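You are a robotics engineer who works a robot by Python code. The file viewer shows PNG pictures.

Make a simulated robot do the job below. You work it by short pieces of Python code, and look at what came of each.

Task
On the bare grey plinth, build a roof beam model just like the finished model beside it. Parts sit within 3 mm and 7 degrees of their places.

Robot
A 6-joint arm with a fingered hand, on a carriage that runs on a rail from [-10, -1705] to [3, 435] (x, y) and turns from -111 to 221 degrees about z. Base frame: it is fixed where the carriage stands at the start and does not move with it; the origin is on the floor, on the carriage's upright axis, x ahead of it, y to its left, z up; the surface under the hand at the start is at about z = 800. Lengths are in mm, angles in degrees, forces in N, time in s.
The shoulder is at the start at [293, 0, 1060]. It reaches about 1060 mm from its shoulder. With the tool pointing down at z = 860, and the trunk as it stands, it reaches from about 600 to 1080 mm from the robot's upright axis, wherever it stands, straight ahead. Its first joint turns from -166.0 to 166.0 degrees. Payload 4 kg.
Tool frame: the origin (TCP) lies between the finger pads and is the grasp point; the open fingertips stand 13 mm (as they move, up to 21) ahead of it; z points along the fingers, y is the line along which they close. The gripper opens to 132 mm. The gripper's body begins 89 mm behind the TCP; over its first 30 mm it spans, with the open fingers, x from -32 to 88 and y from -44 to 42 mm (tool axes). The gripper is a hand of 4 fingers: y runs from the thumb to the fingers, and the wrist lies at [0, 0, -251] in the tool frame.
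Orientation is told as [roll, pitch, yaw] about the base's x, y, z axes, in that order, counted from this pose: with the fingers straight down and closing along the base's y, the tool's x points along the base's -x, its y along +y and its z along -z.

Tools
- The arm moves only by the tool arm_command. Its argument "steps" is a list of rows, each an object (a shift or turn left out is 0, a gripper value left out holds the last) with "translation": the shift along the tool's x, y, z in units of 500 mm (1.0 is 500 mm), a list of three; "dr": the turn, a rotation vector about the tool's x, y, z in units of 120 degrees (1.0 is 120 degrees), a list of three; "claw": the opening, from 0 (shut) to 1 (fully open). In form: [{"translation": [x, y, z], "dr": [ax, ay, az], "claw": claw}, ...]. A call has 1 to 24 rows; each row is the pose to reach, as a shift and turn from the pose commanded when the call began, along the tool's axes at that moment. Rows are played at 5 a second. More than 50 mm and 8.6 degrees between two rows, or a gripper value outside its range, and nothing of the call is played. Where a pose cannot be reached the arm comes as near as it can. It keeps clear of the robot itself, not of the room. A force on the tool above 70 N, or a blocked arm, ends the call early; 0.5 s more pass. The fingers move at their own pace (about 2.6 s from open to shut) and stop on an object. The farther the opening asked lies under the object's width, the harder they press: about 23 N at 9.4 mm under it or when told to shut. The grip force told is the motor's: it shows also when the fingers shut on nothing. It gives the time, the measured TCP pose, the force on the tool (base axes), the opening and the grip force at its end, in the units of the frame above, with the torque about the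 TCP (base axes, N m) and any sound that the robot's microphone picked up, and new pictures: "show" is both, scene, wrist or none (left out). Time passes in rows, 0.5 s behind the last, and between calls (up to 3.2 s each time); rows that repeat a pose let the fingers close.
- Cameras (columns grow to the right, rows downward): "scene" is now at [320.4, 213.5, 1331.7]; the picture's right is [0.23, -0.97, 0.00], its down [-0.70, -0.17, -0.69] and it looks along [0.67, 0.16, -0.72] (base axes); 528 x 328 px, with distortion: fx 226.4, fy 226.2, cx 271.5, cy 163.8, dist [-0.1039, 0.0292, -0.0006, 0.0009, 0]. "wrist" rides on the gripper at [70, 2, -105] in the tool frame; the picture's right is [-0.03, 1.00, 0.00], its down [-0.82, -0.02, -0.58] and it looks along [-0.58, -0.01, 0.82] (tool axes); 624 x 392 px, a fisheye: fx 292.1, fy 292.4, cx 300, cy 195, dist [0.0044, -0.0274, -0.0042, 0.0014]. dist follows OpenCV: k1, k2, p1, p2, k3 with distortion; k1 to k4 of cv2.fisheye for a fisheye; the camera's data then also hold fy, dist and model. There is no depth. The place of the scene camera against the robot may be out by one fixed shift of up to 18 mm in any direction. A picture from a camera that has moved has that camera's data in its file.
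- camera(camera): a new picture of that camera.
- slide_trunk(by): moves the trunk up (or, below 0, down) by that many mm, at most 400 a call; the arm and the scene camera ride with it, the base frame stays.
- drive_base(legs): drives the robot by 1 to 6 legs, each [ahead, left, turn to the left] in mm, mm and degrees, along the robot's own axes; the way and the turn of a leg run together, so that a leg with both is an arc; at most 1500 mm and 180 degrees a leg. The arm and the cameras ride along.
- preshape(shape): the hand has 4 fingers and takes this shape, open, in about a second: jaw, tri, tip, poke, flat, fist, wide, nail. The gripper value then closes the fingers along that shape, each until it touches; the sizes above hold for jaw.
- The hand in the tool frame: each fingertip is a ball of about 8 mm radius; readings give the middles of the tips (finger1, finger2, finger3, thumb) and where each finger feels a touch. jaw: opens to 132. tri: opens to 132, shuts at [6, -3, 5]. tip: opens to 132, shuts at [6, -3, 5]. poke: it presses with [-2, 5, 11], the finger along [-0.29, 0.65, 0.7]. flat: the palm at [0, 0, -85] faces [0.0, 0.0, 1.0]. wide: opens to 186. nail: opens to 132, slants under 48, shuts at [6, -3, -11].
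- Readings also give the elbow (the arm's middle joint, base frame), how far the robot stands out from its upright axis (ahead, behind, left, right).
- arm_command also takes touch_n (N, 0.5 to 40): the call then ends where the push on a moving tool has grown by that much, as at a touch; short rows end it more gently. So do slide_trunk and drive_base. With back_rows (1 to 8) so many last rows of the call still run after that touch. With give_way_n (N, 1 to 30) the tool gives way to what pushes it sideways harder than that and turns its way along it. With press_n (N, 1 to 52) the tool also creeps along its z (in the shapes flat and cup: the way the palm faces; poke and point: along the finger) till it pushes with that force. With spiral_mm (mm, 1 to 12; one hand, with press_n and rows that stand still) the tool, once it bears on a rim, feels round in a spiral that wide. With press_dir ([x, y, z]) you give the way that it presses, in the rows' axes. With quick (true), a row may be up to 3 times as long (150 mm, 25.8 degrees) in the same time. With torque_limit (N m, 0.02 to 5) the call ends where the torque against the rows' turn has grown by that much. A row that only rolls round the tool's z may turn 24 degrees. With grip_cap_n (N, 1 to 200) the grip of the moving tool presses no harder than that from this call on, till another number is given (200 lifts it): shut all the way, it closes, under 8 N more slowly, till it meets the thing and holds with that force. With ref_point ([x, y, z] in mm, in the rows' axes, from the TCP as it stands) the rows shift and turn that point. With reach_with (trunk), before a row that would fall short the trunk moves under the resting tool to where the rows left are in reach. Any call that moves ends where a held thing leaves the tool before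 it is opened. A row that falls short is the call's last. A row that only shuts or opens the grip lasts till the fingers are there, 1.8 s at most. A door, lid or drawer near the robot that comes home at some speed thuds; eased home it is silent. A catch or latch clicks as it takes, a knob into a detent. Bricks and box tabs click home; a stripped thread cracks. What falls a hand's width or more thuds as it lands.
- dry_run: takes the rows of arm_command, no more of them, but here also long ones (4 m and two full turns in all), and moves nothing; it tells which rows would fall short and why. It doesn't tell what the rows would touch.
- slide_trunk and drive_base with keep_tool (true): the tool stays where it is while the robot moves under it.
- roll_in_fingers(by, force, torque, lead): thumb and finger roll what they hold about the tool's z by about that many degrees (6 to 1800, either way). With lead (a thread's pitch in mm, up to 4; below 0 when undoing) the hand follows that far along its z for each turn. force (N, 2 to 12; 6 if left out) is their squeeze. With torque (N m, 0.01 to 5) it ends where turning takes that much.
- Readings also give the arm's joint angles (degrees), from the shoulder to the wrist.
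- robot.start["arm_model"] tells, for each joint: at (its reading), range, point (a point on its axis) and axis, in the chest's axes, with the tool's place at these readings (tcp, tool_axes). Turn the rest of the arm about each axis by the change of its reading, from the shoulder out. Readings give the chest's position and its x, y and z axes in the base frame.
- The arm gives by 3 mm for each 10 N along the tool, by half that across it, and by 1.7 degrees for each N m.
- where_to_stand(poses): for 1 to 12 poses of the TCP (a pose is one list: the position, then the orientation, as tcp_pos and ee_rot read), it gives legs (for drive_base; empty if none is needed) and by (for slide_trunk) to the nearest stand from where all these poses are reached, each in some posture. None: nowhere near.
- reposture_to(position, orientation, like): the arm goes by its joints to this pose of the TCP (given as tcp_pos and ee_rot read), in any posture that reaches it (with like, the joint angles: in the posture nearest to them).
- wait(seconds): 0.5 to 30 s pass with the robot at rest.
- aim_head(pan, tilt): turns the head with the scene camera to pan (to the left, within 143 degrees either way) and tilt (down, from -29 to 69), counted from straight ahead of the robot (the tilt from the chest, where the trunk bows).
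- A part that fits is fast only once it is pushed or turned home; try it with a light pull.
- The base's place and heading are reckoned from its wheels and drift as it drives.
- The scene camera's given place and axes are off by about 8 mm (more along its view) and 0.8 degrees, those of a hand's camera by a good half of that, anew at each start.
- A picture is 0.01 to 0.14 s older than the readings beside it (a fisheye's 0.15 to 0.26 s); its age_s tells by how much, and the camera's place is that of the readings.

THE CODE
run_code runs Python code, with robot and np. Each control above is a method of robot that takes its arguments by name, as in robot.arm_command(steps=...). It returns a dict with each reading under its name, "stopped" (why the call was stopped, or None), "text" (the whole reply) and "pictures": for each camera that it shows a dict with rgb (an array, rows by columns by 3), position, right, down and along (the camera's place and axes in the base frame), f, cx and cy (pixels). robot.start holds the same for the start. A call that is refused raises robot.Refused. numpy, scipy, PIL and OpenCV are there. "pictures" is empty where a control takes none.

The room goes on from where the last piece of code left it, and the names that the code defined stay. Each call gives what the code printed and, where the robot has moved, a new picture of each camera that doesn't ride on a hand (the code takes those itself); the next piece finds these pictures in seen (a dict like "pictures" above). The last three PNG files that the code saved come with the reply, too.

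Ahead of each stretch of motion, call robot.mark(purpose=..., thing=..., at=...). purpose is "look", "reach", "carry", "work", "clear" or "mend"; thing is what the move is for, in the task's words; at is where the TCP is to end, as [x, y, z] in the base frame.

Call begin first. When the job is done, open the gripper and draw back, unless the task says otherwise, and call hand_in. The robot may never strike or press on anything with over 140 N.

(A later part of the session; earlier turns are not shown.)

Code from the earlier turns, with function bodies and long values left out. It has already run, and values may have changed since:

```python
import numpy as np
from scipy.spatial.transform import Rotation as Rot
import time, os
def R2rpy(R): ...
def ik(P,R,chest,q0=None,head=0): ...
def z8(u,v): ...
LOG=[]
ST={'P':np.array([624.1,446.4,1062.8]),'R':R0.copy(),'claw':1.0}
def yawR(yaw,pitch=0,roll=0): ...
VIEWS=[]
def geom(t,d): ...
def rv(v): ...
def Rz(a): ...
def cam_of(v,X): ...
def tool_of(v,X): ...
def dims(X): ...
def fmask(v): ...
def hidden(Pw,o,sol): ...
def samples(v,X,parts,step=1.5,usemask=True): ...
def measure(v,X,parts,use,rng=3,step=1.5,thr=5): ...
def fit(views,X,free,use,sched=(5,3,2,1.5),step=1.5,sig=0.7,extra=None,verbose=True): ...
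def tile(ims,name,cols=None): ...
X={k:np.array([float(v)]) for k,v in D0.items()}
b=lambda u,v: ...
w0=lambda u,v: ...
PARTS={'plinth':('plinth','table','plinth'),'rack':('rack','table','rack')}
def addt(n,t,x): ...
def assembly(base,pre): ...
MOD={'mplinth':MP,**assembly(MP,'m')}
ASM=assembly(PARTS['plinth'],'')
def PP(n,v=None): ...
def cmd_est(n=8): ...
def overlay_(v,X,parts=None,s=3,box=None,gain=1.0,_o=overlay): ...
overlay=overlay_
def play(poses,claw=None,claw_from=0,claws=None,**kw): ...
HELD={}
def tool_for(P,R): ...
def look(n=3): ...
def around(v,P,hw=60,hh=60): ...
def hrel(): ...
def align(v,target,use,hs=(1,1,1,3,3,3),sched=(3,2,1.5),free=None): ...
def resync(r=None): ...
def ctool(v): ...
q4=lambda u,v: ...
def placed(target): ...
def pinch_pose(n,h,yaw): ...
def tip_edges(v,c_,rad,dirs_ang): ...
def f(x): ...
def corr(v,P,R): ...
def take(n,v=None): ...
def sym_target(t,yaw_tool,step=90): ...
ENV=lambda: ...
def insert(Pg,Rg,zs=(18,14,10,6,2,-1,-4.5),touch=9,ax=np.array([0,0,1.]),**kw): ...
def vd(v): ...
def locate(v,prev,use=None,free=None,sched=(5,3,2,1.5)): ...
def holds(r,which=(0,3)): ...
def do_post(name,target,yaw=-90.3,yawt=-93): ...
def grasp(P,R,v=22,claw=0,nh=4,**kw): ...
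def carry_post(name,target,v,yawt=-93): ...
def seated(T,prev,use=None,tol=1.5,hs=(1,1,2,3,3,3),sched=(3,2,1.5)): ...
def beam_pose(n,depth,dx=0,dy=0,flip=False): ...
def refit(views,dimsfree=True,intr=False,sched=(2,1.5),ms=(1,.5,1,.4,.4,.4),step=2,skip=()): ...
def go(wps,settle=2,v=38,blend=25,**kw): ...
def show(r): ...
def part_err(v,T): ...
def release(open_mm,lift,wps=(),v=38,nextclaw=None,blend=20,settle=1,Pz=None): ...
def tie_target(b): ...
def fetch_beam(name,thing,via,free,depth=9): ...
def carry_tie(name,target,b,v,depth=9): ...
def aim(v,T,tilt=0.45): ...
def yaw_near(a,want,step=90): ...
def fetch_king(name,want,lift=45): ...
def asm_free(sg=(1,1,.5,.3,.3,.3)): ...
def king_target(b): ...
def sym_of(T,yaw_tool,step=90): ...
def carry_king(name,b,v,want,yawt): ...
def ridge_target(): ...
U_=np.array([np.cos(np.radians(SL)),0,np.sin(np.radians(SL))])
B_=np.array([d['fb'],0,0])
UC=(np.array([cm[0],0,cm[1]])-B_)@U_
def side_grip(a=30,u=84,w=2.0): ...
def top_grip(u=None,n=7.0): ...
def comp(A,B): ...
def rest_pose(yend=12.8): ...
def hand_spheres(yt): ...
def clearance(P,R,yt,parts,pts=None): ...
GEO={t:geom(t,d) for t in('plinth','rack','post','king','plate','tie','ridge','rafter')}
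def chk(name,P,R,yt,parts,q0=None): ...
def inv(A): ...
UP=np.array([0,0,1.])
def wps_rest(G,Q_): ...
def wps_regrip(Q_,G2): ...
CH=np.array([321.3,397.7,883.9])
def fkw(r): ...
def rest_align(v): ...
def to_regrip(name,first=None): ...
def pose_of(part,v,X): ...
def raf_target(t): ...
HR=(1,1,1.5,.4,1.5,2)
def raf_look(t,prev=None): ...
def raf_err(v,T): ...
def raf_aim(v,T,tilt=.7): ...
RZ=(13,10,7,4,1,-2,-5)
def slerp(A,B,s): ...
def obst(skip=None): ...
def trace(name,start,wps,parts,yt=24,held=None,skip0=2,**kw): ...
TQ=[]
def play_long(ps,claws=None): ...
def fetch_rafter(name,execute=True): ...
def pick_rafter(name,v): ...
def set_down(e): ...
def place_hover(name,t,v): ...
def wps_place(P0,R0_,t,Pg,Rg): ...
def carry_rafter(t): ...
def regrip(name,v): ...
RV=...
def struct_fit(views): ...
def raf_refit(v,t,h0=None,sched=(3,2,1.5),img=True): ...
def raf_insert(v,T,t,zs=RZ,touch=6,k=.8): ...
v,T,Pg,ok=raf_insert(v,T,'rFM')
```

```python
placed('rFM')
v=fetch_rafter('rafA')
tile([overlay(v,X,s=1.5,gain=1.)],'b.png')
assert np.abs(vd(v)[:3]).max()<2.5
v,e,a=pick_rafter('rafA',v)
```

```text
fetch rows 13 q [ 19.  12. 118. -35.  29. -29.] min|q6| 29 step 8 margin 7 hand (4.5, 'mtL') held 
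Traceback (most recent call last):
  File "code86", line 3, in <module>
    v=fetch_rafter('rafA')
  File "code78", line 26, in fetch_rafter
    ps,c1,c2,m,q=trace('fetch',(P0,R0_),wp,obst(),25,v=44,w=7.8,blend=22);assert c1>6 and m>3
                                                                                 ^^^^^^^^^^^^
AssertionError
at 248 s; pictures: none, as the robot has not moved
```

```python
for name in('rafA','rafC'):
    G=comp(PP(name),side_grip())
    S_=hand_spheres(23)
    def cl_mod(P,R):
        C=P+S_[:,:3]@R.T;best=(99,)
        for n,pt in MOD.items():
            Pp,Rp=pose_of(pt,None,X);q=(C-Pp)@Rp
            for N,D in GEO[pt[0]][1]:
                s=q@N.T-D;dist=(np.linalg.norm(np.maximum(s,0),axis=1) if len(D)==6 else s.max(1))-S_[:,3]
                if dist.min()<best[0]:best=(round(float(dist.min()),1),n,S_[dist.argmin(),:3].round().tolist())
        return best
    for off in([0,0,0],[0,0,20],[0,0,40],[0,0,70],[-8,0,25],[-15,0,40],[-30,0,70],[-40,0,100]): print(name,off,cl_mod(G[0]+off,G[1]))
```

```text
rafA [0, 0, 0] (20.7, 'mplinth', [-18.0, 29.0, -2.0])
rafA [0, 0, 20] (11.1, 'mtL', [-18.0, 47.0, -44.0])
rafA [0, 0, 40] (5.7, 'mtL', [-18.0, 47.0, -44.0])
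rafA [0, 0, 70] (9.6, 'mrFL', [-18.0, 47.0, -44.0])
rafA [-8, 0, 25] (15.2, 'mtL', [-18.0, 47.0, -44.0])
rafA [-15, 0, 40] (20.3, 'mtL', [-18.0, 47.0, -44.0])
rafA [-30, 0, 70] (37.5, 'mtL', [-18.0, 43.0, -32.0])
rafA [-40, 0, 100] (50.8, 'mrFL', [-18.0, 43.0, -32.0])
rafC [0, 0, 0] (49.7, 'mrFR', [-18.0, 47.0, -44.0])
rafC [0, 0, 20] (47.6, 'mtR', [-18.0, 47.0, -44.0])
rafC [0, 0, 40] (45.9, 'mtR', [-18.0, 47.0, -44.0])
rafC [0, 0, 70] (48.3, 'mtR', [-18.0, 47.0, -44.0])
rafC [-8, 0, 25] (54.3, 'mtR', [-18.0, 47.0, -44.0])
rafC [-15, 0, 40] (60.5, 'mtR', [-18.0, 47.0, -44.0])
rafC [-30, 0, 70] (76.9, 'mtR', [-18.0, 47.0, -44.0])
rafC [-40, 0, 100] (89.2, 'mrFR', [-18.0, 47.0, -44.0])
at 248 s; pictures: none, as the robot has not moved
```

```python
OFF={'rafA':np.array([-16.,0,0])}
def fetch_rafter(name):
    G=comp(PP(name),side_grip());P0,R0_=ST['P'].copy(),ST['R'];back=P0-35*R0_[:,2];o=OFF.get(name,np.zeros(3))
    front=R0_[0,0]<0
    if front: wp=[(back,R0_),(np.r_[back[0],back[1]-30,1022],slerp(R0_,G[1],.15)),(np.r_[(back[0]+G[0][0])/2,255,1015],slerp(R0_,G[1],.7))]
    else: wp=[(back,R0_),(np.r_[back[0]-5,back[1]-25,1035],slerp(R0_,G[1],.12)),(np.r_[(back[0]+G[0][0])/2-15,245,1030],slerp(R0_,G[1],.62))]
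    wp+=[(np.r_[G[0][:2]+[-5,10]+2.5*o[:2],925],G[1]),(G[0]+40*UP+o,G[1])]
    ps,c1,c2,m,q=trace('fetch',(P0,R0_),wp,obst(),25,v=44,w=7.8,blend=22);assert c1>9 and m>3
    robot.mark(purpose='reach',thing='rafter',at=G[0].tolist())
    ps=[(P0,R0_)]*2+ps+[ps[-1]]*2;cl=[34/132]*6+[30/132]*(len(ps)-6);play_long(ps,cl)
    v=look();locate(v,np.zeros(6),sched=(4,3,2));SD=fit([v],X,{name:(None,[1,1,1])},{name},sched=(3,2,1.5));print(X[name])
    tile([overlay(v,X,s=1.5,gain=1.)],'b.png');assert np.abs(vd(v)[:3]).max()<2.5;return v
def pick_rafter(name,v):
    vd(v)[:]*=.6;G=corr(v,*comp(PP(name),side_grip()));o=OFF.get(name,np.zeros(3))
    Q_=comp(rest_pose(),side_grip());TQ[:]=[ik(*G,CH,LOG[-1]['joint angles'])[0]];wp=wps_rest(G,Q_)
    if o.any(): wp=[(G[0]+15*UP,G[1]),(wp[0][0]+1.3*o,wp[0][1])]+wp[1:]
    ps,c1,c2,m,q=trace('to rest',G,wp,obst(name),12,inv(side_grip()),blend=16);TQ.clear();assert min(c1,c2)>5 and m>3 and q[4]>0
    pg=[(G[0]+UP*z+o*s,G[1]) for z,s in((32,.65),(20,.15),(9,0),(2,0),(0,0))]
    r=play(pg+[pg[-1]]*3,claw=0,claw_from=len(pg));show(r)
    if not holds(r): r=robot.wait(seconds=.5);show(r)
    assert holds(r);take(name,v);vd(v)[:]/=.6;X[HELD['k']][:]=[-.5,1.5,0,0,0,0]
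    robot.mark(purpose='carry',thing='rafter',at=Q_[0].tolist())
    r=play_long(ps+[ps[-1]]);assert holds(r)
    v=look();h0=X[HELD['k']].copy()
    for s_ in((5,3),(2,1.5)): fit([v],X,{HELD['k']:(h0,[1.5,1.5,1.5,2,3,2]),'v'+v['tag']:(0,[1,1,1,.2,.2,.2])},ENV()|{'held'},sched=s_)
    T=rest_pose();Ph,Rh=pose_of(HELD['part'],v,X);c=B_+UC*U_;e=Ph+Rh@c-T[0]-T[1]@c;a=np.degrees(Rot.from_matrix(Rh@T[1].T).as_rotvec());print('held',X[HELD['k']],'view',vd(v),'belly centre err',e,a)
    tile([overlay(v,X,s=3,box=(130,0,400,260),gain=1.2)],'a.png');return v,e,a
v=fetch_rafter('rafA')
v,e,a=pick_rafter('rafA',v)
```

```text
fetch rows 13 q [ 20.  10. 121. -35.  28. -29.] min|q6| 28 step 8 margin 7 hand (17.1, 'g') held 
None t 252.3 tcp [798.6, 155.4, 863.7] [-0.2, -29.9, -52.1] F [0.0, 1.1, 0.6] T [0.02, 0.0, -0.01] open 29.2 grip 0.1
    mean force: [0.84, -0.37, -0.64]
fit n=2584 med|r|=0.31 inl=0.75
view [ 0.31 -0.02 -0.84 -0.05  0.2   0.2 ]
fit n=245 med|r|=0.24 inl=0.85
[748.02 238.84 -83.17]
to rest rows 17 q [  57.   21.  137.   67.   99. -160.] min|q6| 24 step 23 margin 10 hand (7.9, 'plF') held (25.7, 'g')
None t 255.3 tcp [814.6, 156.2, 825.6] [0.3, -30.2, -52.8] F [-0.6, 0.4, 0.2] T [-0.03, -0.04, -0.01] open 4.5 grip 22.8
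    mean force: [-0.15, 0.0, 0.26]
    touch: [[17.4, 7.2, 5.5], -, -, [19.7, -6.4, 5.4]]
None t 259.4 tcp [656.1, 301.0, 931.5] [90.0, 0.3, -32.8] F [0.0, 0.2, -0.3] T [-0.01, -0.03, 0.02] open 4.8 grip 23.0
    touch: [[18.1, 7.2, 5.0], -, -, [19.3, -6.9, 5.8]]
fit n=2044 med|r|=0.27 inl=0.77
fit n=1953 med|r|=0.24 inl=0.81
held [-1.19  0.97  0.71  0.45  0.53  0.42] view [ 0.2   0.74 -0.68  0.24 -0.03  0.05] belly centre err [1.54 1.19 7.75] [0.08 0.57 0.57]
at 259 s; pictures: scene, b.png, a.png
```

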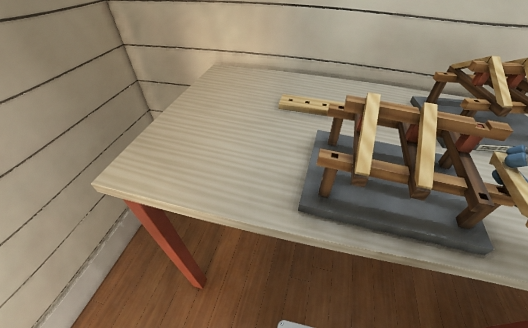

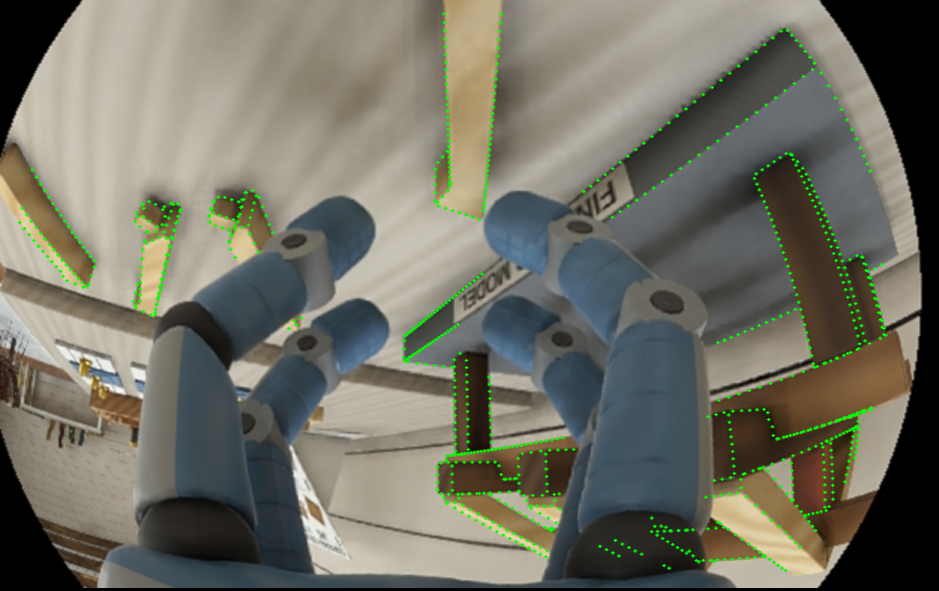

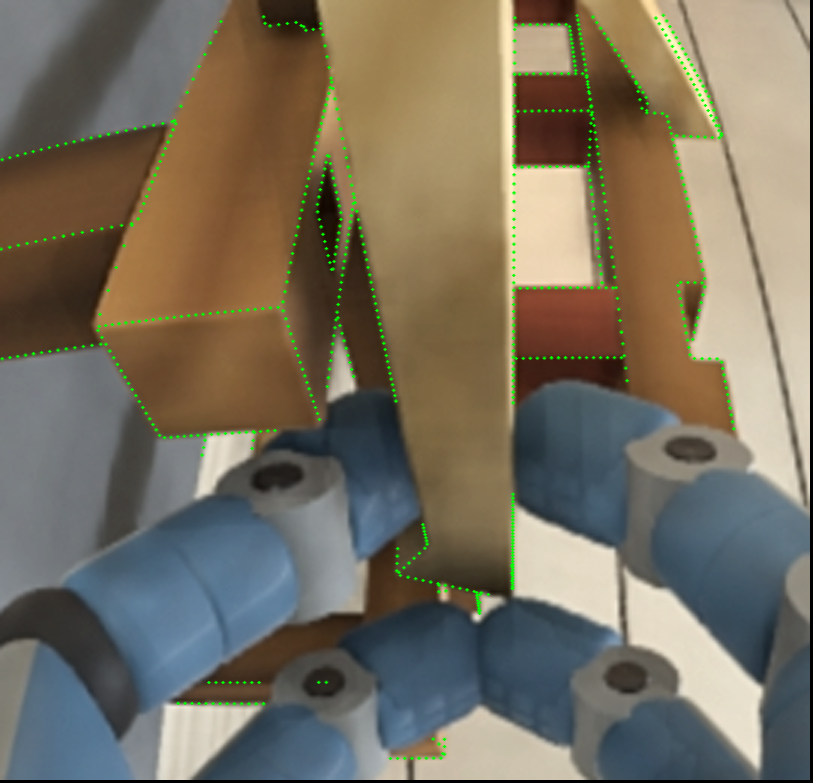

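```python
def regrip(name,v):
    vd(v)[:]*=.7;r=grasp(*corr(v,*comp(PP(name),top_grip(n=7.3))),v=16,nh=4);assert holds(r,(0,1,2,3))
    take(name,v);vd(v)[:]/=.7;X[HELD['k']][:]=[0,.5,-1.6,0,0,0]
    w_=look(2);vd(w_)[:]=vd(v);X['fw'][0]=19.6
    fit([w_],X,{HELD['k']:(None,[1,3,.5,.1,.3,3])},{'held'},sched=(10,7,4))
    fit([w_],X,{HELD['k']:(None,[1,1,1,.4,.8,2]),'fw':(19.7,.5)},{'held'},sched=(4,3,2,1.5))
    print('held',X[HELD['k']],X['fw']);X['fw'][0]=19.85
def carry_rafter(t):
    T=raf_target(t);Pg,Rg=tool_for(*T);P0,R0_=ST['P'].copy(),ST['R']
    ps,c1,c2,m,q=trace('place',(P0,R0_),wps_place(P0,R0_,t,Pg,Rg),obst(),15,hrel(),v=42,w=7.8,blend=14);assert min(c1,c2)>7 and m>3
    robot.mark(purpose='carry',thing='rafter',at=Pg.tolist())
    r=play_long(ps+[ps[-1]]*2)
    v=look();locate(v,np.zeros(6),sched=(5,3));X['fw'][0]=19.6;T=raf_refit(v,t,sched=(4,3,2,1.5));tile([overlay(v,X,s=1.8,gain=1.)],'a.png');return v,T
def rest_and_regrip(name,e,a):
    assert np.abs(e[:2]).max()<4.5 and 5<e[2]<13.5 and np.abs(a).max()<5
    set_down(np.array([.35*e[0],.2*e[1],e[2]]))
    v=to_regrip(name,first=True);k=PARTS[name][2];assert np.abs(X[k][:2]).max()<5 and abs(X[k][2])<1.5
    regrip(name,v)
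rest_and_regrip('rafA',e,a)
v,T=carry_rafter('rBL')
```

```text
None t 260.8 tcp [654.9, 299.2, 922.6] [89.9, 0.4, -32.8] F [0.1, -0.1, 0.4] T [0.03, 0.08, -0.03] open 4.7 grip 23.0
    touch: [[19.0, 7.1, 5.1], -, -, [19.5, -6.8, 4.7]]
None t 265.9 tcp [606.6, 318.0, 959.0] [-0.1, 0.0, -2.9] F [-0.2, -0.9, 0.4] T [-0.06, -0.04, 0.01] open 35.8 grip 0.1
    mean force: [0.21, 0.35, -0.52]
fit n=3442 med|r|=0.26 inl=0.80
view [-0.05  0.51 -0.15 -0.18 -0.04  0.17]
fit n=377 med|r|=0.16 inl=0.95
fit n=377 med|r|=0.16 inl=0.95
rest [-0.9   0.72  0.28  0.02 -0.14 -0.16] [0.1  0.11 0.29 0.45 0.23 0.04]
None t 268.8 tcp [606.2, 317.4, 929.3] [0.0, -0.1, -3.4] F [0.0, -0.1, -0.5] T [-0.01, 0.04, 0.0] open 18.9 grip 23.1
    mean force: [-0.04, 0.17, 0.29]
    touch: [[17.9, 9.1, 4.4], [-18.7, 10.0, 3.4], [-18.3, -9.8, 3.3], [19.4, -10.7, 4.3]]
fit n=404 med|r|=0.17 inl=0.85
fit n=403 med|r|=0.14 inl=0.86
held [ 0.21 -1.08 -1.94 -0.27 -0.04 -1.51] [19.62]
place rows 27 q [-13.  23.  84.   8. 103. 107.] min|q6| 65 step 12 margin 6 hand (18.6, 'rFM') held (13.8, 'g')
None t 275.3 tcp [750.8, 532.7, 973.2] [0.5, -30.8, 175.6] F [0.6, -0.3, 0.0] T [-0.02, 0.0, -0.01] open 18.6 grip 23.5
    mean force: [0.06, 0.2, -0.71]
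    touch: [[18.1, 9.2, 4.2], [-18.9, 10.0, 4.3], [-18.2, -10.4, 4.5], [19.8, -11.6, 3.6]]
fit n=2258 med|r|=0.27 inl=0.83
view [ 2.19  0.77 -1.01  0.13  0.28  0.04]
fit n=2677 med|r|=0.24 inl=0.87
held [ 0.71 -0.48 -4.38 -0.41  1.03 -1.05] sd [0.08 0.05 0.53 0.2  0.23 0.03] view [ 2.22  0.73 -0.98  0.14  0.28  0.03] | part-target [ 3.7   0.13 16.62] [-0.28 -0.76 -0.28]
foot [ 3.32  0.98 16.91] head [ 2.66  0.93 15.57] rot [-0.29 -0.76  0.17]
fw [19.31]
at 275 s; pictures: scene, b.png, a.png
```

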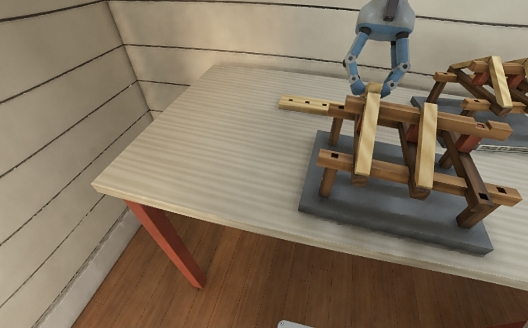

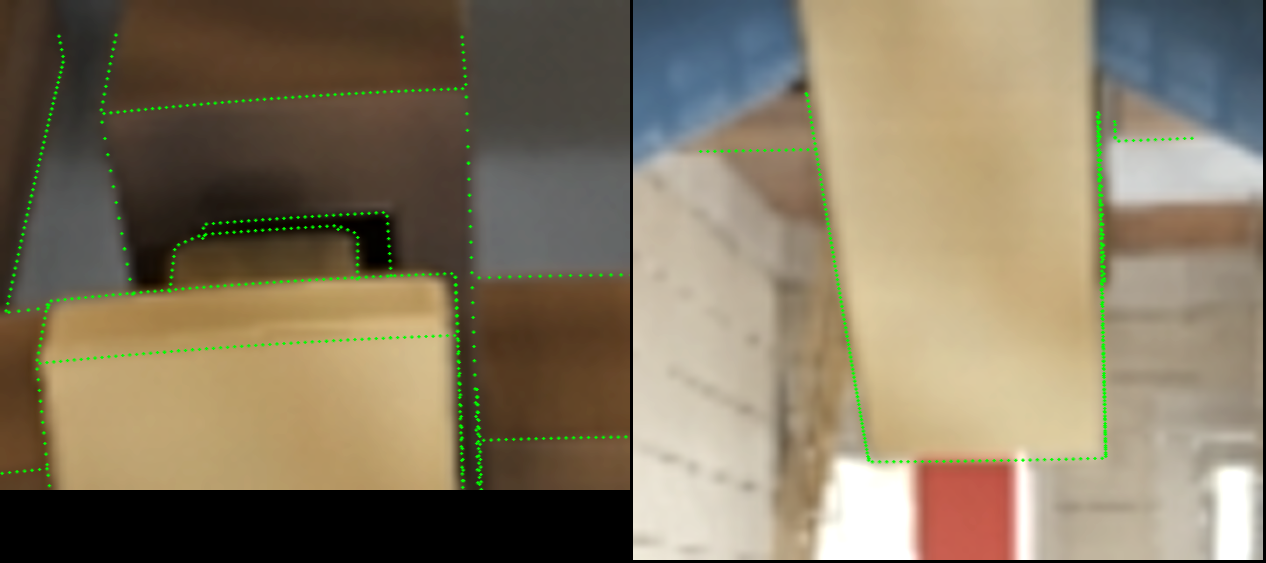

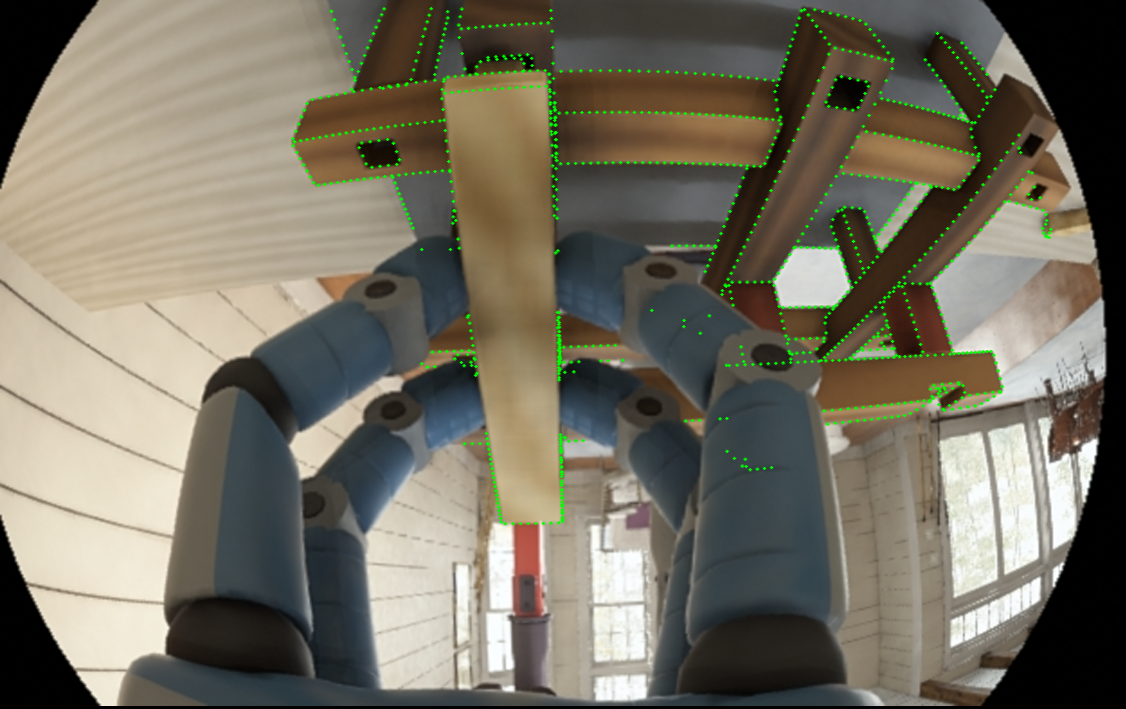

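```python
def raf_refit(v,t,h0=None,sched=(2,1.5,1.5),img=True,hs=(.5,.5,.4,.3,.4,.7)):
    if h0 is not None:X[HELD['k']][:]=h0
    X['fw'][0]=19.6;T=raf_target(t);fr={PARTS['t'+t[2]][2]:(None,[.3,.3,.2,.1,.1,.1]),'fw':(19.6,.3)}
    align(v,T,ENV()-{'rafA','rafC','rafD','rafF'},hs=hs,sched=sched,free=fr);T=raf_target(t);raf_err(v,T);print('fw',X['fw'],'tie',X[PARTS['t'+t[2]][2]])
    if img: tile([overlay(v,X,s=7,box=(235,0,335,70),gain=1.3),overlay(v,X,s=7,box=(245,225,335,305),gain=1.1)],'b.png')
    X['fw'][0]=19.85;return T
T=raf_refit(v,'rBL',[0.21,-1.08,-1.94,-0.27,-0.04,-1.51])
```

```text
fit n=2624 med|r|=0.25 inl=0.84
held [ 0.42 -0.7  -2.16 -0.33  0.05 -1.35] sd [0.06 0.04 0.32 0.21 0.15 0.04] view [ 2.24  0.74 -0.98  0.14  0.28  0.02] | part-target [ 1.97  1.3  15.15] [0.   0.2  0.37]
foot [ 1.93  1.38 15.19] head [ 2.06  0.67 15.54] rot [0.   0.2  0.42]
fw [19.81] tie [ 0.48 -0.37 -0.61  0.06  0.08 -0.12]
at 275 s; pictures: b.png
```

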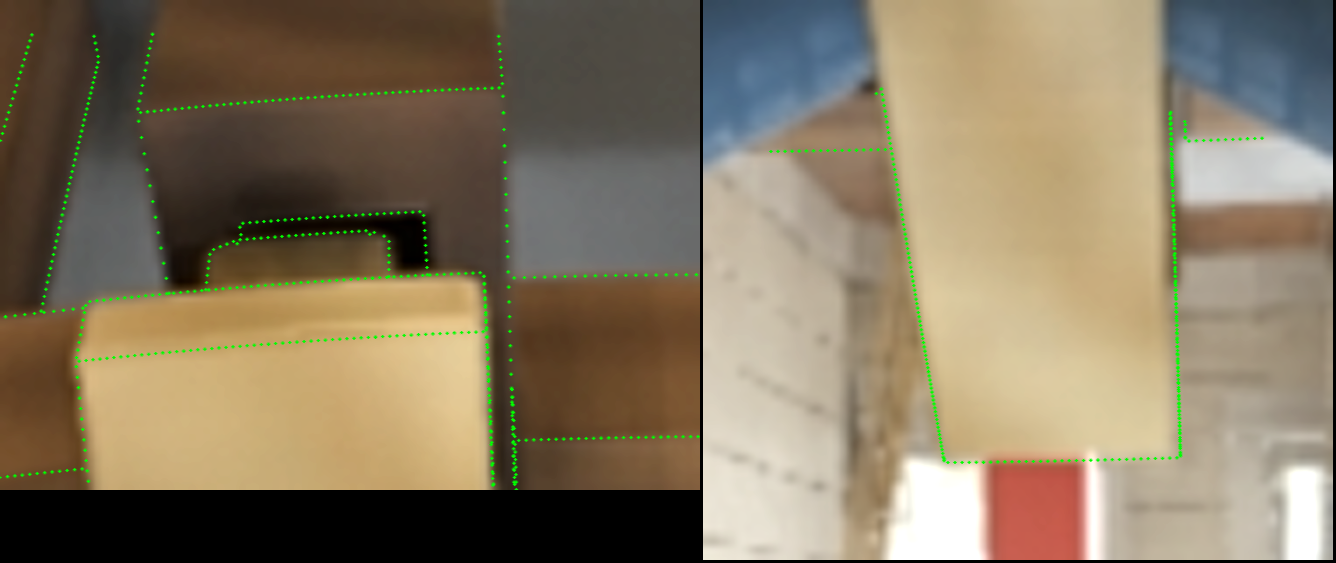

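```python
def raf_adjust(v,T,t,k=.85):
    e1,e2=raf_err(v,T);s_=1 if t[1]=='F' else -1;dy=-k*s_*np.degrees((e2[1]-e1[1])/98)
    Pg=ST['P']-np.r_[k*(e1[:2]+e2[:2])/2,e1[2]-14.6];Rg=Rz(dy)@ST['R']
    r=play([(Pg+[0,0,.3],Rg),(Pg,Rg),(Pg,Rg)]);show(r)
    v2=look();vd(v2)[:]=vd(v);locate(v2,vd(v),sched=(3,2));return v2,raf_refit(v2,t)
v,T=raf_adjust(v,T,'rBL');e1,e2=raf_err(v,T);assert np.abs(np.r_[e1[:2],e2[:2]]).max()<1.3
def raf_insert(v,T,t,zs=RZ,touch=6,k=.7):
    e1,e2=raf_err(v,T);s_=1 if t[1]=='F' else -1;dy=-k*s_*np.degrees((e2[1]-e1[1])/98)
    Pg=ST['P']-np.r_[k*(e1[:2]+e2[:2])/2,e1[2]];Rg=Rz(dy)@ST['R'];zs=[z for z in (14.5,)+tuple(zs) if z<e1[2]-.5]
    r=insert(Pg,Rg,zs=zs,touch=touch)
    v2=look();locate(v2,vd(v),sched=(3,2));T2=raf_refit(v2,t,sched=(3,2,1.5),hs=(.5,.5,.7,.4,1.5,1));e1,e2=raf_err(v2,T2);return v2,T2,Pg,abs(e1[2])<2 and abs(e2[2])<2
v,T,Pg,ok=raf_insert(v,T,'rBL');print(ok)
```

```text
foot [ 1.93  1.38 15.19] head [ 2.06  0.67 15.54] rot [0.   0.2  0.42]
None t 276.0 tcp [750.5, 530.3, 973.7] [0.5, -30.7, 174.9] F [-0.2, -0.4, -0.1] T [0.0, 0.01, 0.03] open 18.6 grip 23.0
    touch: [[18.3, 8.9, 3.9], [-18.5, 9.5, 3.8], [-17.4, -9.8, 4.3], [17.8, -10.8, 3.8]]
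fit n=2288 med|r|=0.25 inl=0.87
view [ 3.04  0.56 -0.21  0.17  0.16 -0.09]
fit n=2546 med|r|=0.24 inl=0.88
held [ 0.45 -0.72 -2.36 -0.33  0.12 -1.3 ] sd [0.05 0.05 0.3  0.25 0.14 0.04] view [ 3.02  0.56 -0.22  0.17  0.15 -0.09] | part-target [ 1.18 -0.03 15.62] [-0.    0.   -0.09]
foot [ 1.21  0.04 15.56] head [ 1.21  0.14 15.57] rot [-0.    0.   -0.05]
fw [19.68] tie [ 0.46 -0.41 -0.57  0.06  0.06 -0.14]
foot [ 1.21  0.04 15.56] head [ 1.21  0.14 15.57] rot [-0.    0.   -0.05]
foot [ 1.21  0.04 15.56] head [ 1.21  0.14 15.57] rot [-0.    0.   -0.05]
stopped in row 8: the force on the tool changed by as much a t 278.2 tcp [748.8, 532.1, 958.3] [0.5, -30.6, 174.9] F [0.1, 0.2, 1.3] T [-0.03, -0.07, 0.02] open 18.9 grip 22.9
    touch: [[17.7, 8.9, 4.2], [-18.7, 10.1, 3.3], [-17.6, -9.8, 3.7], [19.0, -10.5, 4.5]]
  stop: cmd [0.56 0.33 0.42] joints [-0.05  0.13  1.97] tcp [0.27 0.69 0.66]
fit n=2422 med|r|=0.27 inl=0.84
view [ 2.82  0.26  0.57  0.18  0.02 -0.16]
fit n=2782 med|r|=0.25 inl=0.87
held [ 0.27 -0.67 -2.74 -0.45  0.44 -1.27] sd [0.08 0.05 0.5  0.21 0.22 0.04] view [ 2.8   0.31  0.58  0.17  0.01 -0.15] | part-target [ 0.26 -0.33  1.74] [-0.15 -0.45 -0.04]
foot [ 0.52 -0.5   1.62] head [ 0.15 -0.17  0.83] rot [-0.15 -0.45 -0.12]
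fw [19.8] tie [ 0.21 -0.19 -0.52  0.07  0.03 -0.17]
foot [ 0.52 -0.5   1.62] head [ 0.15 -0.17  0.83] rot [-0.15 -0.45 -0.12]
True
at 278 s; pictures: scene, b.png
```

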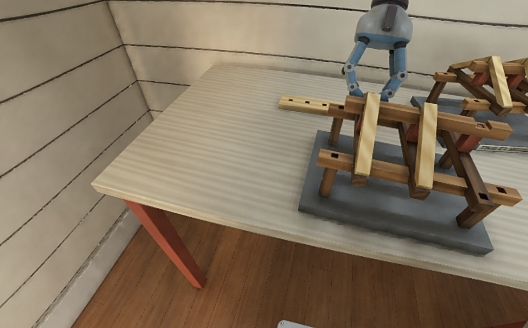

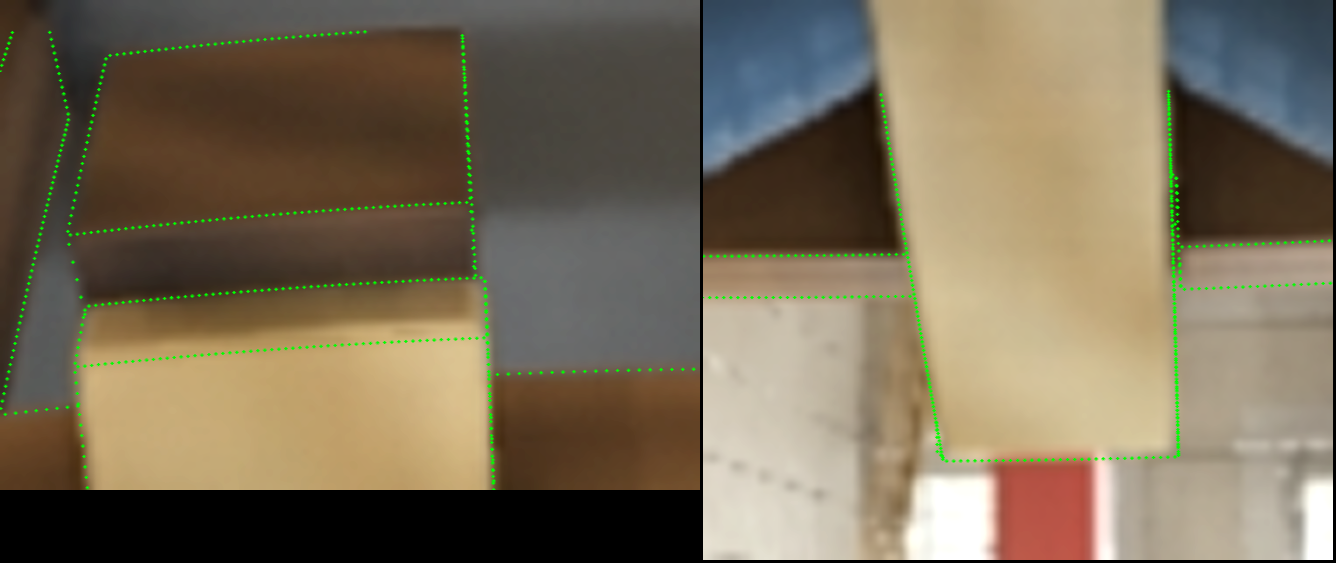

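```python
placed('rBL')
v=fetch_rafter('rafC')
v,e,a=pick_rafter('rafC',v)
```

```text
fetch rows 20 q [ 36.  20. 105. -25.  29. -47.] min|q6| 29 step 14 margin 2 hand (23.6, 'rafC') held 
Traceback (most recent call last):
  File "code92", line 3, in <module>
    v=fetch_rafter('rafC')
  File "code88", line 9, in fetch_rafter
    ps,c1,c2,m,q=trace('fetch',(P0,R0_),wp,obst(),25,v=44,w=7.8,blend=22);assert c1>9 and m>3
                                                                                 ^^^^^^^^^^^^
AssertionError
at 278 s; pictures: none, as the robot has not moved
```

```python
def fetch_rafter(name):
    G=comp(PP(name),side_grip());P0,R0_=ST['P'].copy(),ST['R'];back=P0-35*R0_[:,2];o=OFF.get(name,np.zeros(3))
    front=R0_[0,0]<0
    if front: wp=[(back,R0_),(np.r_[back[0],back[1]-30,1022],slerp(R0_,G[1],.15)),(np.r_[(back[0]+G[0][0])/2,255,1015],slerp(R0_,G[1],.7))]
    else: wp=[(back,R0_),(np.r_[back[0]-5,back[1]-25,1025],yawR(-172,-20)),(np.r_[(back[0]+G[0][0])/2-15,235,1020],yawR(-105,-22))]
    wp+=[(np.r_[G[0][:2]+[-5,10]+2.5*o[:2],925],G[1]),(G[0]+40*UP+o,G[1])]
    ps,c1,c2,m,q=trace('fetch',(P0,R0_),wp,obst(),25,v=44,w=7.8,blend=22);assert c1>9 and m>3
    robot.mark(purpose='reach',thing='rafter',at=G[0].tolist())
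    ps=[(P0,R0_)]*2+ps+[ps[-1]]*2;cl=[34/132]*6+[30/132]*(len(ps)-6)
    if 24<len(ps)<=26: play(ps[:2],claws=cl[:2]);ps=ps[2:];cl=cl[2:]
    play_long(ps,cl)
    v=look();locate(v,np.zeros(6),sched=(4,3,2));SD=fit([v],X,{name:(None,[1,1,1])},{name},sched=(3,2,1.5));print(X[name])
    tile([overlay(v,X,s=1.5,gain=1.)],'b.png');assert np.abs(vd(v)[:3]).max()<2.5;return v
v=fetch_rafter('rafC')
v,e,a=pick_rafter('rafC',v)
```

```text
fetch rows 21 q [ 36.  20. 105. -25.  29. -47.] min|q6| 29 step 11 margin 10 hand (22.6, 'rBL') held 
None t 284.6 tcp [798.5, -15.4, 865.7] [-0.1, -30.0, -60.1] F [-0.1, 0.3, -0.7] T [0.0, -0.02, 0.01] open 28.9 grip 0.2
    mean force: [0.08, -0.25, -0.57]
fit n=1460 med|r|=0.22 inl=0.86
view [-1.02 -0.34  1.37 -0.01  0.18  0.01]
fit n=238 med|r|=0.27 inl=0.84
[745.24  75.15 -91.24]
to rest rows 18 q [  57.   21.  137.   67.   99. -160.] min|q6| 24 step 17 margin 10 hand (7.9, 'plF') held (27.0, 'rafD')
None t 287.7 tcp [799.9, -16.0, 825.6] [0.0, -30.0, -60.2] F [-0.2, -0.2, 0.0] T [0.03, 0.0, 0.03] open 5.2 grip 22.5
    mean force: [-0.22, -0.13, 0.29]
    touch: [[17.7, 8.1, 4.8], -, -, [18.8, -6.5, 5.8]]
None t 291.7 tcp [655.4, 299.3, 930.7] [90.0, -0.2, -33.0] F [-1.7, -0.4, -0.2] T [-0.01, -0.04, 0.01] open 5.2 grip 23.1
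    touch: [[17.9, 8.0, 5.4], -, -, [17.7, -6.1, 4.2]]
fit n=1912 med|r|=0.38 inl=0.68
fit n=1998 med|r|=0.28 inl=0.79
held [-1.21  0.26  0.4   0.46 -0.39 -1.  ] view [-1.25 -1.68  3.25  0.1  -0.39 -0.16] belly centre err [ 0.09 -2.32 11.85] [-0.83 -0.98 -0.56]
at 292 s; pictures: scene, b.png, a.png
```

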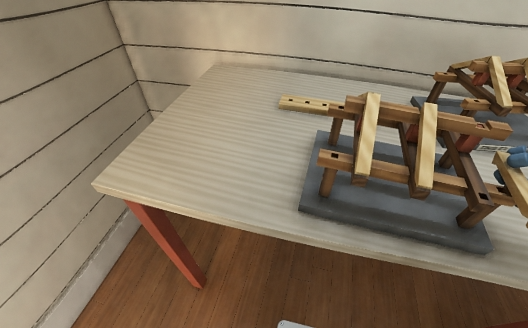

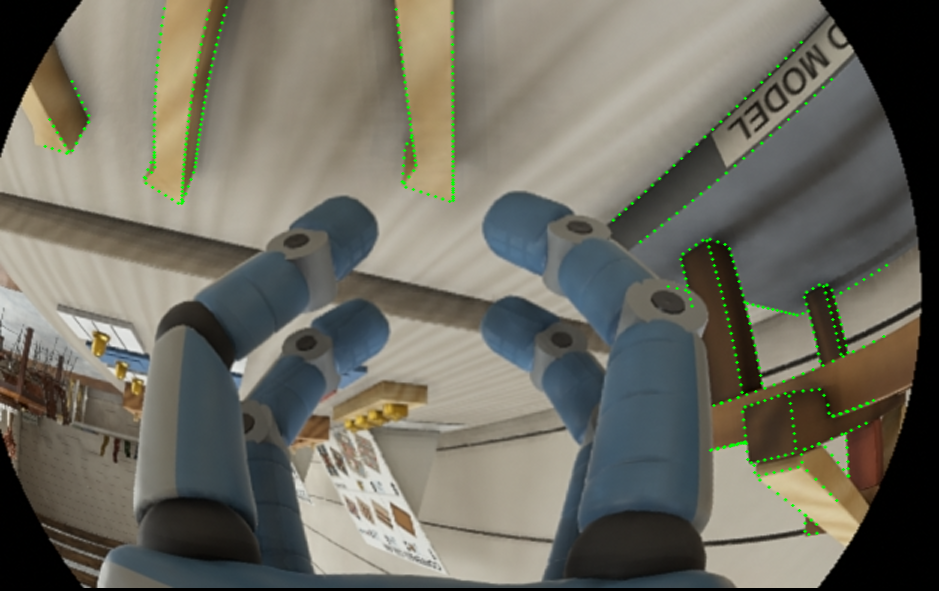

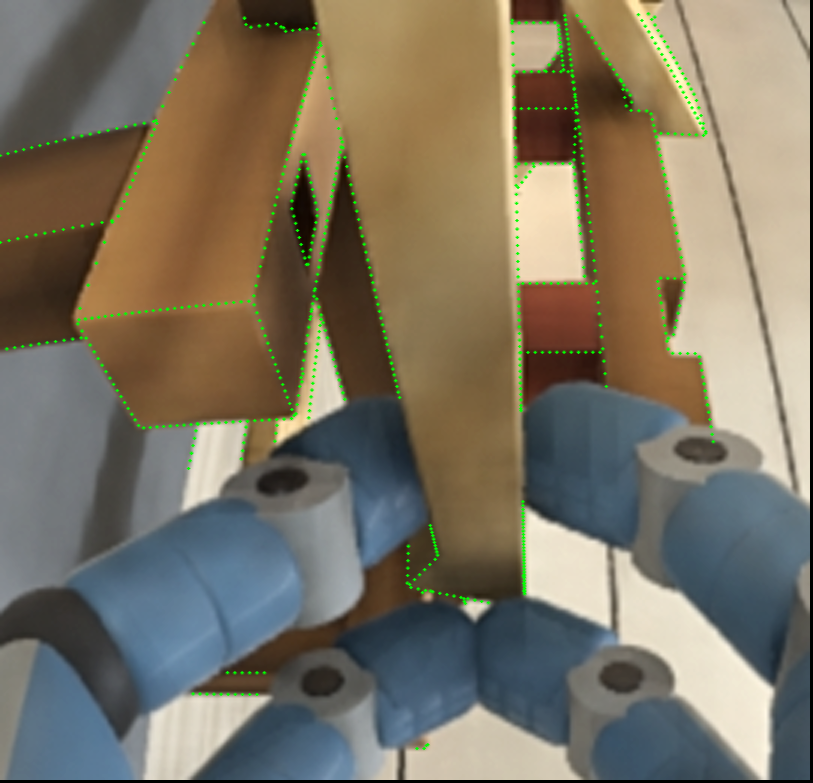

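```python
def carry_rafter(t):
    T=raf_target(t);Pg,Rg=tool_for(*T);P0,R0_=ST['P'].copy(),ST['R'];pr=np.array([2.7,.5,0]) if t[1]=='B' else np.array([.1,0,0]);Pg=Pg-pr
    ps,c1,c2,m,q=trace('place',(P0,R0_),wps_place(P0,R0_,t,Pg,Rg),obst(),15,hrel(),v=42,w=7.8,blend=14);assert min(c1,c2)>7 and m>3
    robot.mark(purpose='carry',thing='rafter',at=Pg.tolist())
    r=play_long(ps+[ps[-1]]*2)
    v=look();locate(v,np.r_[pr,0,0,0],sched=(5,3));T=raf_refit(v,t);tile([overlay(v,X,s=1.6,gain=1.)],'a.png');return v,T
e=e-vd(v)[:3]+[0,0,.2];print(e)
rest_and_regrip('rafC',e,a)
v,T=carry_rafter('rBM')
```

```text
[ 1.35 -0.64  8.81]
None t 292.8 tcp [652.9, 299.9, 921.9] [89.8, -0.1, -32.9] F [0.8, -0.2, 0.5] T [0.04, -0.01, -0.01] open 5.3 grip 22.7
    touch: [[18.6, 7.9, 4.9], -, -, [18.2, -5.8, 3.9]]
None t 298.0 tcp [607.4, 316.3, 961.5] [-0.1, 0.1, -2.7] F [-0.5, 0.0, -0.2] T [-0.03, 0.0, 0.0] open 35.0 grip 0.1
    mean force: [0.52, 0.39, -0.05]
fit n=3465 med|r|=0.25 inl=0.79
view [ 0.35 -0.36  0.85 -0.11  0.05  0.18]
fit n=339 med|r|=0.23 inl=0.86
fit n=338 med|r|=0.21 inl=0.85
rest [-0.94 -0.26  0.69  0.02  0.15 -0.39] [0.12 0.11 0.33 0.47 0.26 0.05]
None t 300.8 tcp [606.2, 317.3, 928.8] [0.0, 0.0, -3.3] F [-0.3, 0.3, 0.6] T [-0.02, 0.0, 0.02] open 17.5 grip 23.0
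    mean force: [-0.01, -0.25, 0.25]
    touch: [[17.3, 10.2, 3.7], [-18.6, 8.8, 5.3], [-18.0, -11.0, 5.7], [18.8, -9.6, 3.6]]
fit n=299 med|r|=0.34 inl=0.69
fit n=299 med|r|=0.30 inl=0.71
held [ 0.13  0.14 -1.84  0.03  0.84  0.1 ] [19.69]
place rows 27 q [ -4.  21.  87.   4. 103.  97.] min|q6| 65 step 11 margin 5 hand (19.0, 'rFM') held (16.3, 'g')
None t 307.2 tcp [746.3, 445.4, 974.9] [-0.1, -31.5, 177.2] F [0.0, -0.2, 0.7] T [0.03, 0.0, 0.02] open 17.5 grip 23.0
    mean force: [0.2, 0.07, -0.57]
    touch: [[18.0, 10.2, 4.7], [-18.2, 8.6, 5.2], [-18.5, -10.0, 5.4], [19.4, -9.7, 4.3]]
fit n=2289 med|r|=0.28 inl=0.74
view [ 2.72  0.91  0.13 -0.02  0.15  0.21]
fit n=2452 med|r|=0.23 inl=0.83
held [ 0.32  0.41 -2.19  0.09  1.19  0.21] sd [0.05 0.05 0.29 0.27 0.15 0.04] view [ 2.8   1.03  0.16 -0.07  0.17  0.22] | part-target [ 0.33  0.38 16.22] [-0.09 -0.18  0.1 ]
foot [-0.02 -0.22 16.34] head [-0.15  0.26 16.03] rot [-0.09 -0.18 -0.24]
fw [19.73] tie [ 0.5   0.34 -0.45 -0.02 -0.07  0.13]
at 307 s; pictures: scene, b.png, a.png
```

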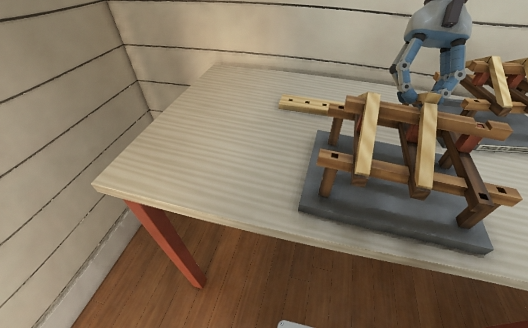

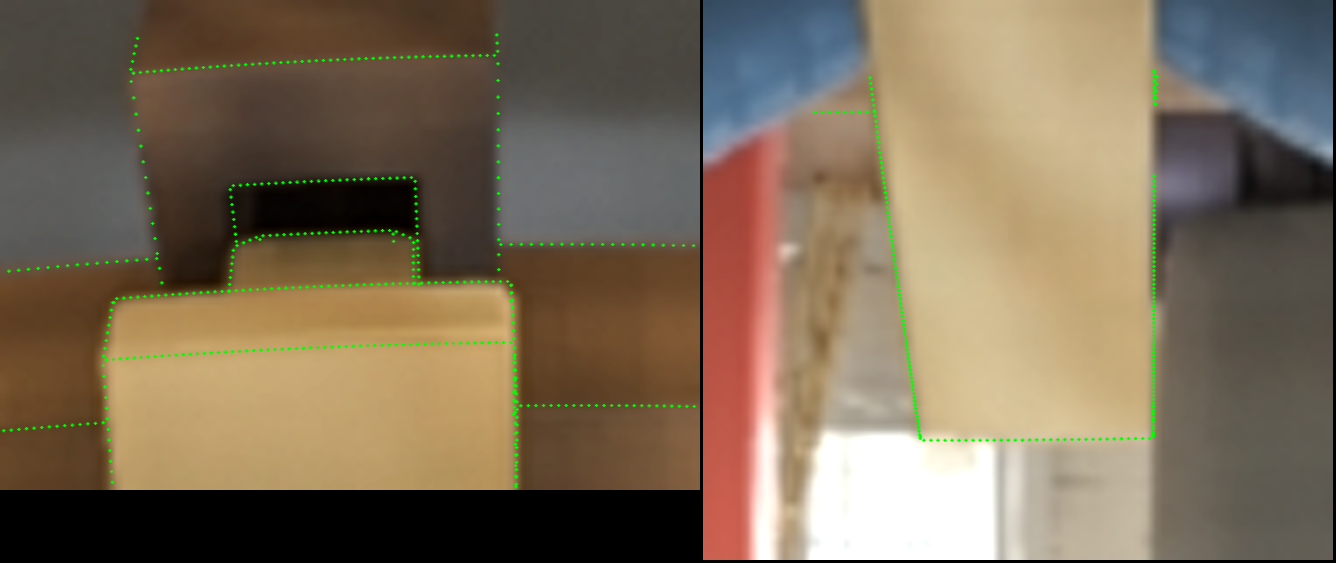

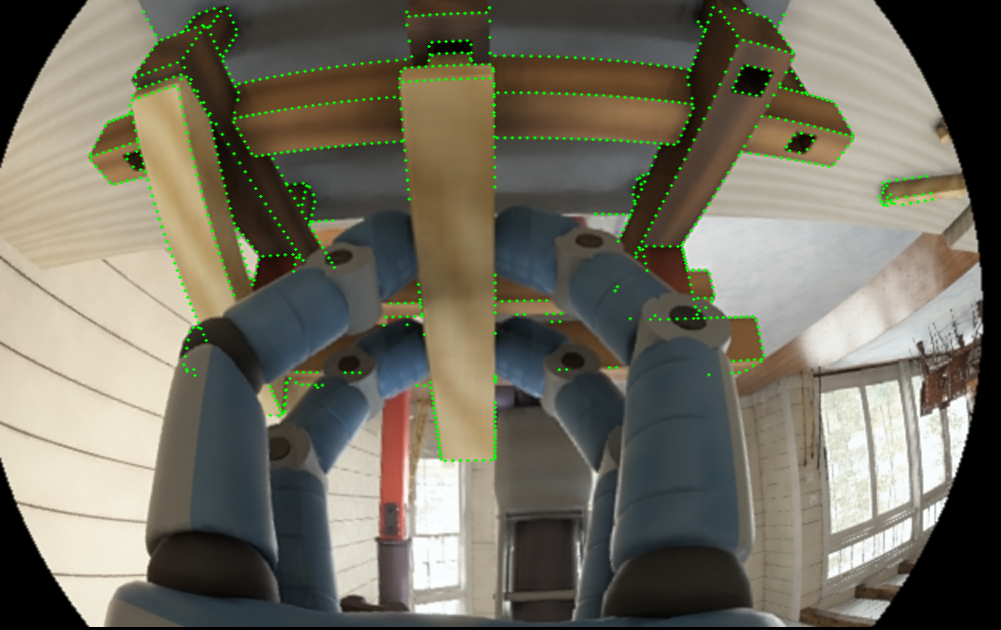

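```python
v,T,Pg,ok=raf_insert(v,T,'rBM');assert ok
os.replace('b.png','c.png')
placed('rBM')
v=fetch_rafter('rafD')
v,e,a=pick_rafter('rafD',v);print(LOG[-1]['tcp_pos'],ST['P'])
```

```text
foot [-0.02 -0.22 16.34] head [-0.15  0.26 16.03] rot [-0.09 -0.18 -0.24]
stopped in row 8: the force on the tool changed by as much a t 309.4 tcp [745.0, 445.8, 958.6] [-0.1, -31.5, 177.2] F [0.9, 0.3, 1.9] T [-0.05, -0.04, -0.05] open 17.9 grip 22.8
    touch: [[17.7, 9.7, 5.0], [-18.2, 10.1, 4.9], [-17.8, -10.0, 5.1], [18.3, -9.9, 4.2]]
  stop: cmd [ 1.08 -0.2  -0.03] joints [-0.06  0.96  1.83] tcp [ 0.48 -0.44  0.17]
fit n=2279 med|r|=0.30 inl=0.72
view [ 2.55  1.18  0.34 -0.04  0.01  0.03]
fit n=2442 med|r|=0.27 inl=0.77
held [ 0.01  0.06 -2.59  0.08  0.98 -0.28] sd [0.08 0.08 0.47 0.39 0.22 0.04] view [ 2.6   1.22  0.35 -0.06  0.03  0.05] | part-target [-0.12  0.32  0.78] [ 0.17 -0.12  0.2 ]
foot [-0.12  0.26  0.95] head [-0.23 -0.16  0.76] rot [ 0.17 -0.12  0.16]
fw [19.84] tie [ 0.48  0.38 -0.51 -0.03 -0.02  0.14]
foot [-0.12  0.26  0.95] head [-0.23 -0.16  0.76] rot [ 0.17 -0.12  0.16]
fetch rows 22 q [ 40.  20. 106. -37.  41. -12.] min|q6| 41 step 9 margin 10 hand (23.3, 'rBM') held 
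None t 315.9 tcp [705.2, -57.2, 866.3] [0.1, -30.1, -92.6] F [0.7, -0.7, 0.6] T [-0.02, 0.0, -0.06] open 30.0 grip 0.0
    mean force: [0.23, -0.14, -0.2]
fit n=664 med|r|=0.22 inl=0.81
view [-0.08  0.22 -0.19  0.28 -0.24 -0.18]
fit n=334 med|r|=0.19 inl=0.98
[ 706.64   47.89 -123.4 ]
to rest rows 20 q [  57.   21.  137.   67.   99. -160.] min|q6| 34 step 16 margin 10 hand (7.9, 'plF') held (34.3, 'rafF')
None t 318.8 tcp [705.8, -57.8, 824.4] [0.0, -30.1, -92.6] F [0.3, 0.6, 0.0] T [0.0, 0.02, 0.01] open 6.6 grip 16.7
    mean force: [-0.31, -0.1, 0.14]
    touch: [[18.5, 7.9, 5.2], -, -, [17.6, -6.8, 5.1]]
None t 323.3 tcp [655.4, 300.4, 932.1] [90.0, -0.2, -33.0] F [0.2, -0.5, -0.5] T [0.01, 0.0, -0.01] open 6.6 grip 23.1
    touch: [[18.2, 8.0, 3.6], -, -, [17.7, -5.8, 4.2]]
fit n=2076 med|r|=0.29 inl=0.75
fit n=1985 med|r|=0.25 inl=0.78
held [-1.07  1.69  0.52  0.31 -0.43  0.15] view [-0.59 -0.41  0.98  0.1  -0.4  -0.17] belly centre err [ 0.63 -0.85 10.1 ] [-0.07 -0.11 -0.6 ]
[655.4, 300.4, 932.1] [654.89 300.   931.08]
at 323 s; pictures: scene, c.png, b.png, a.png
```

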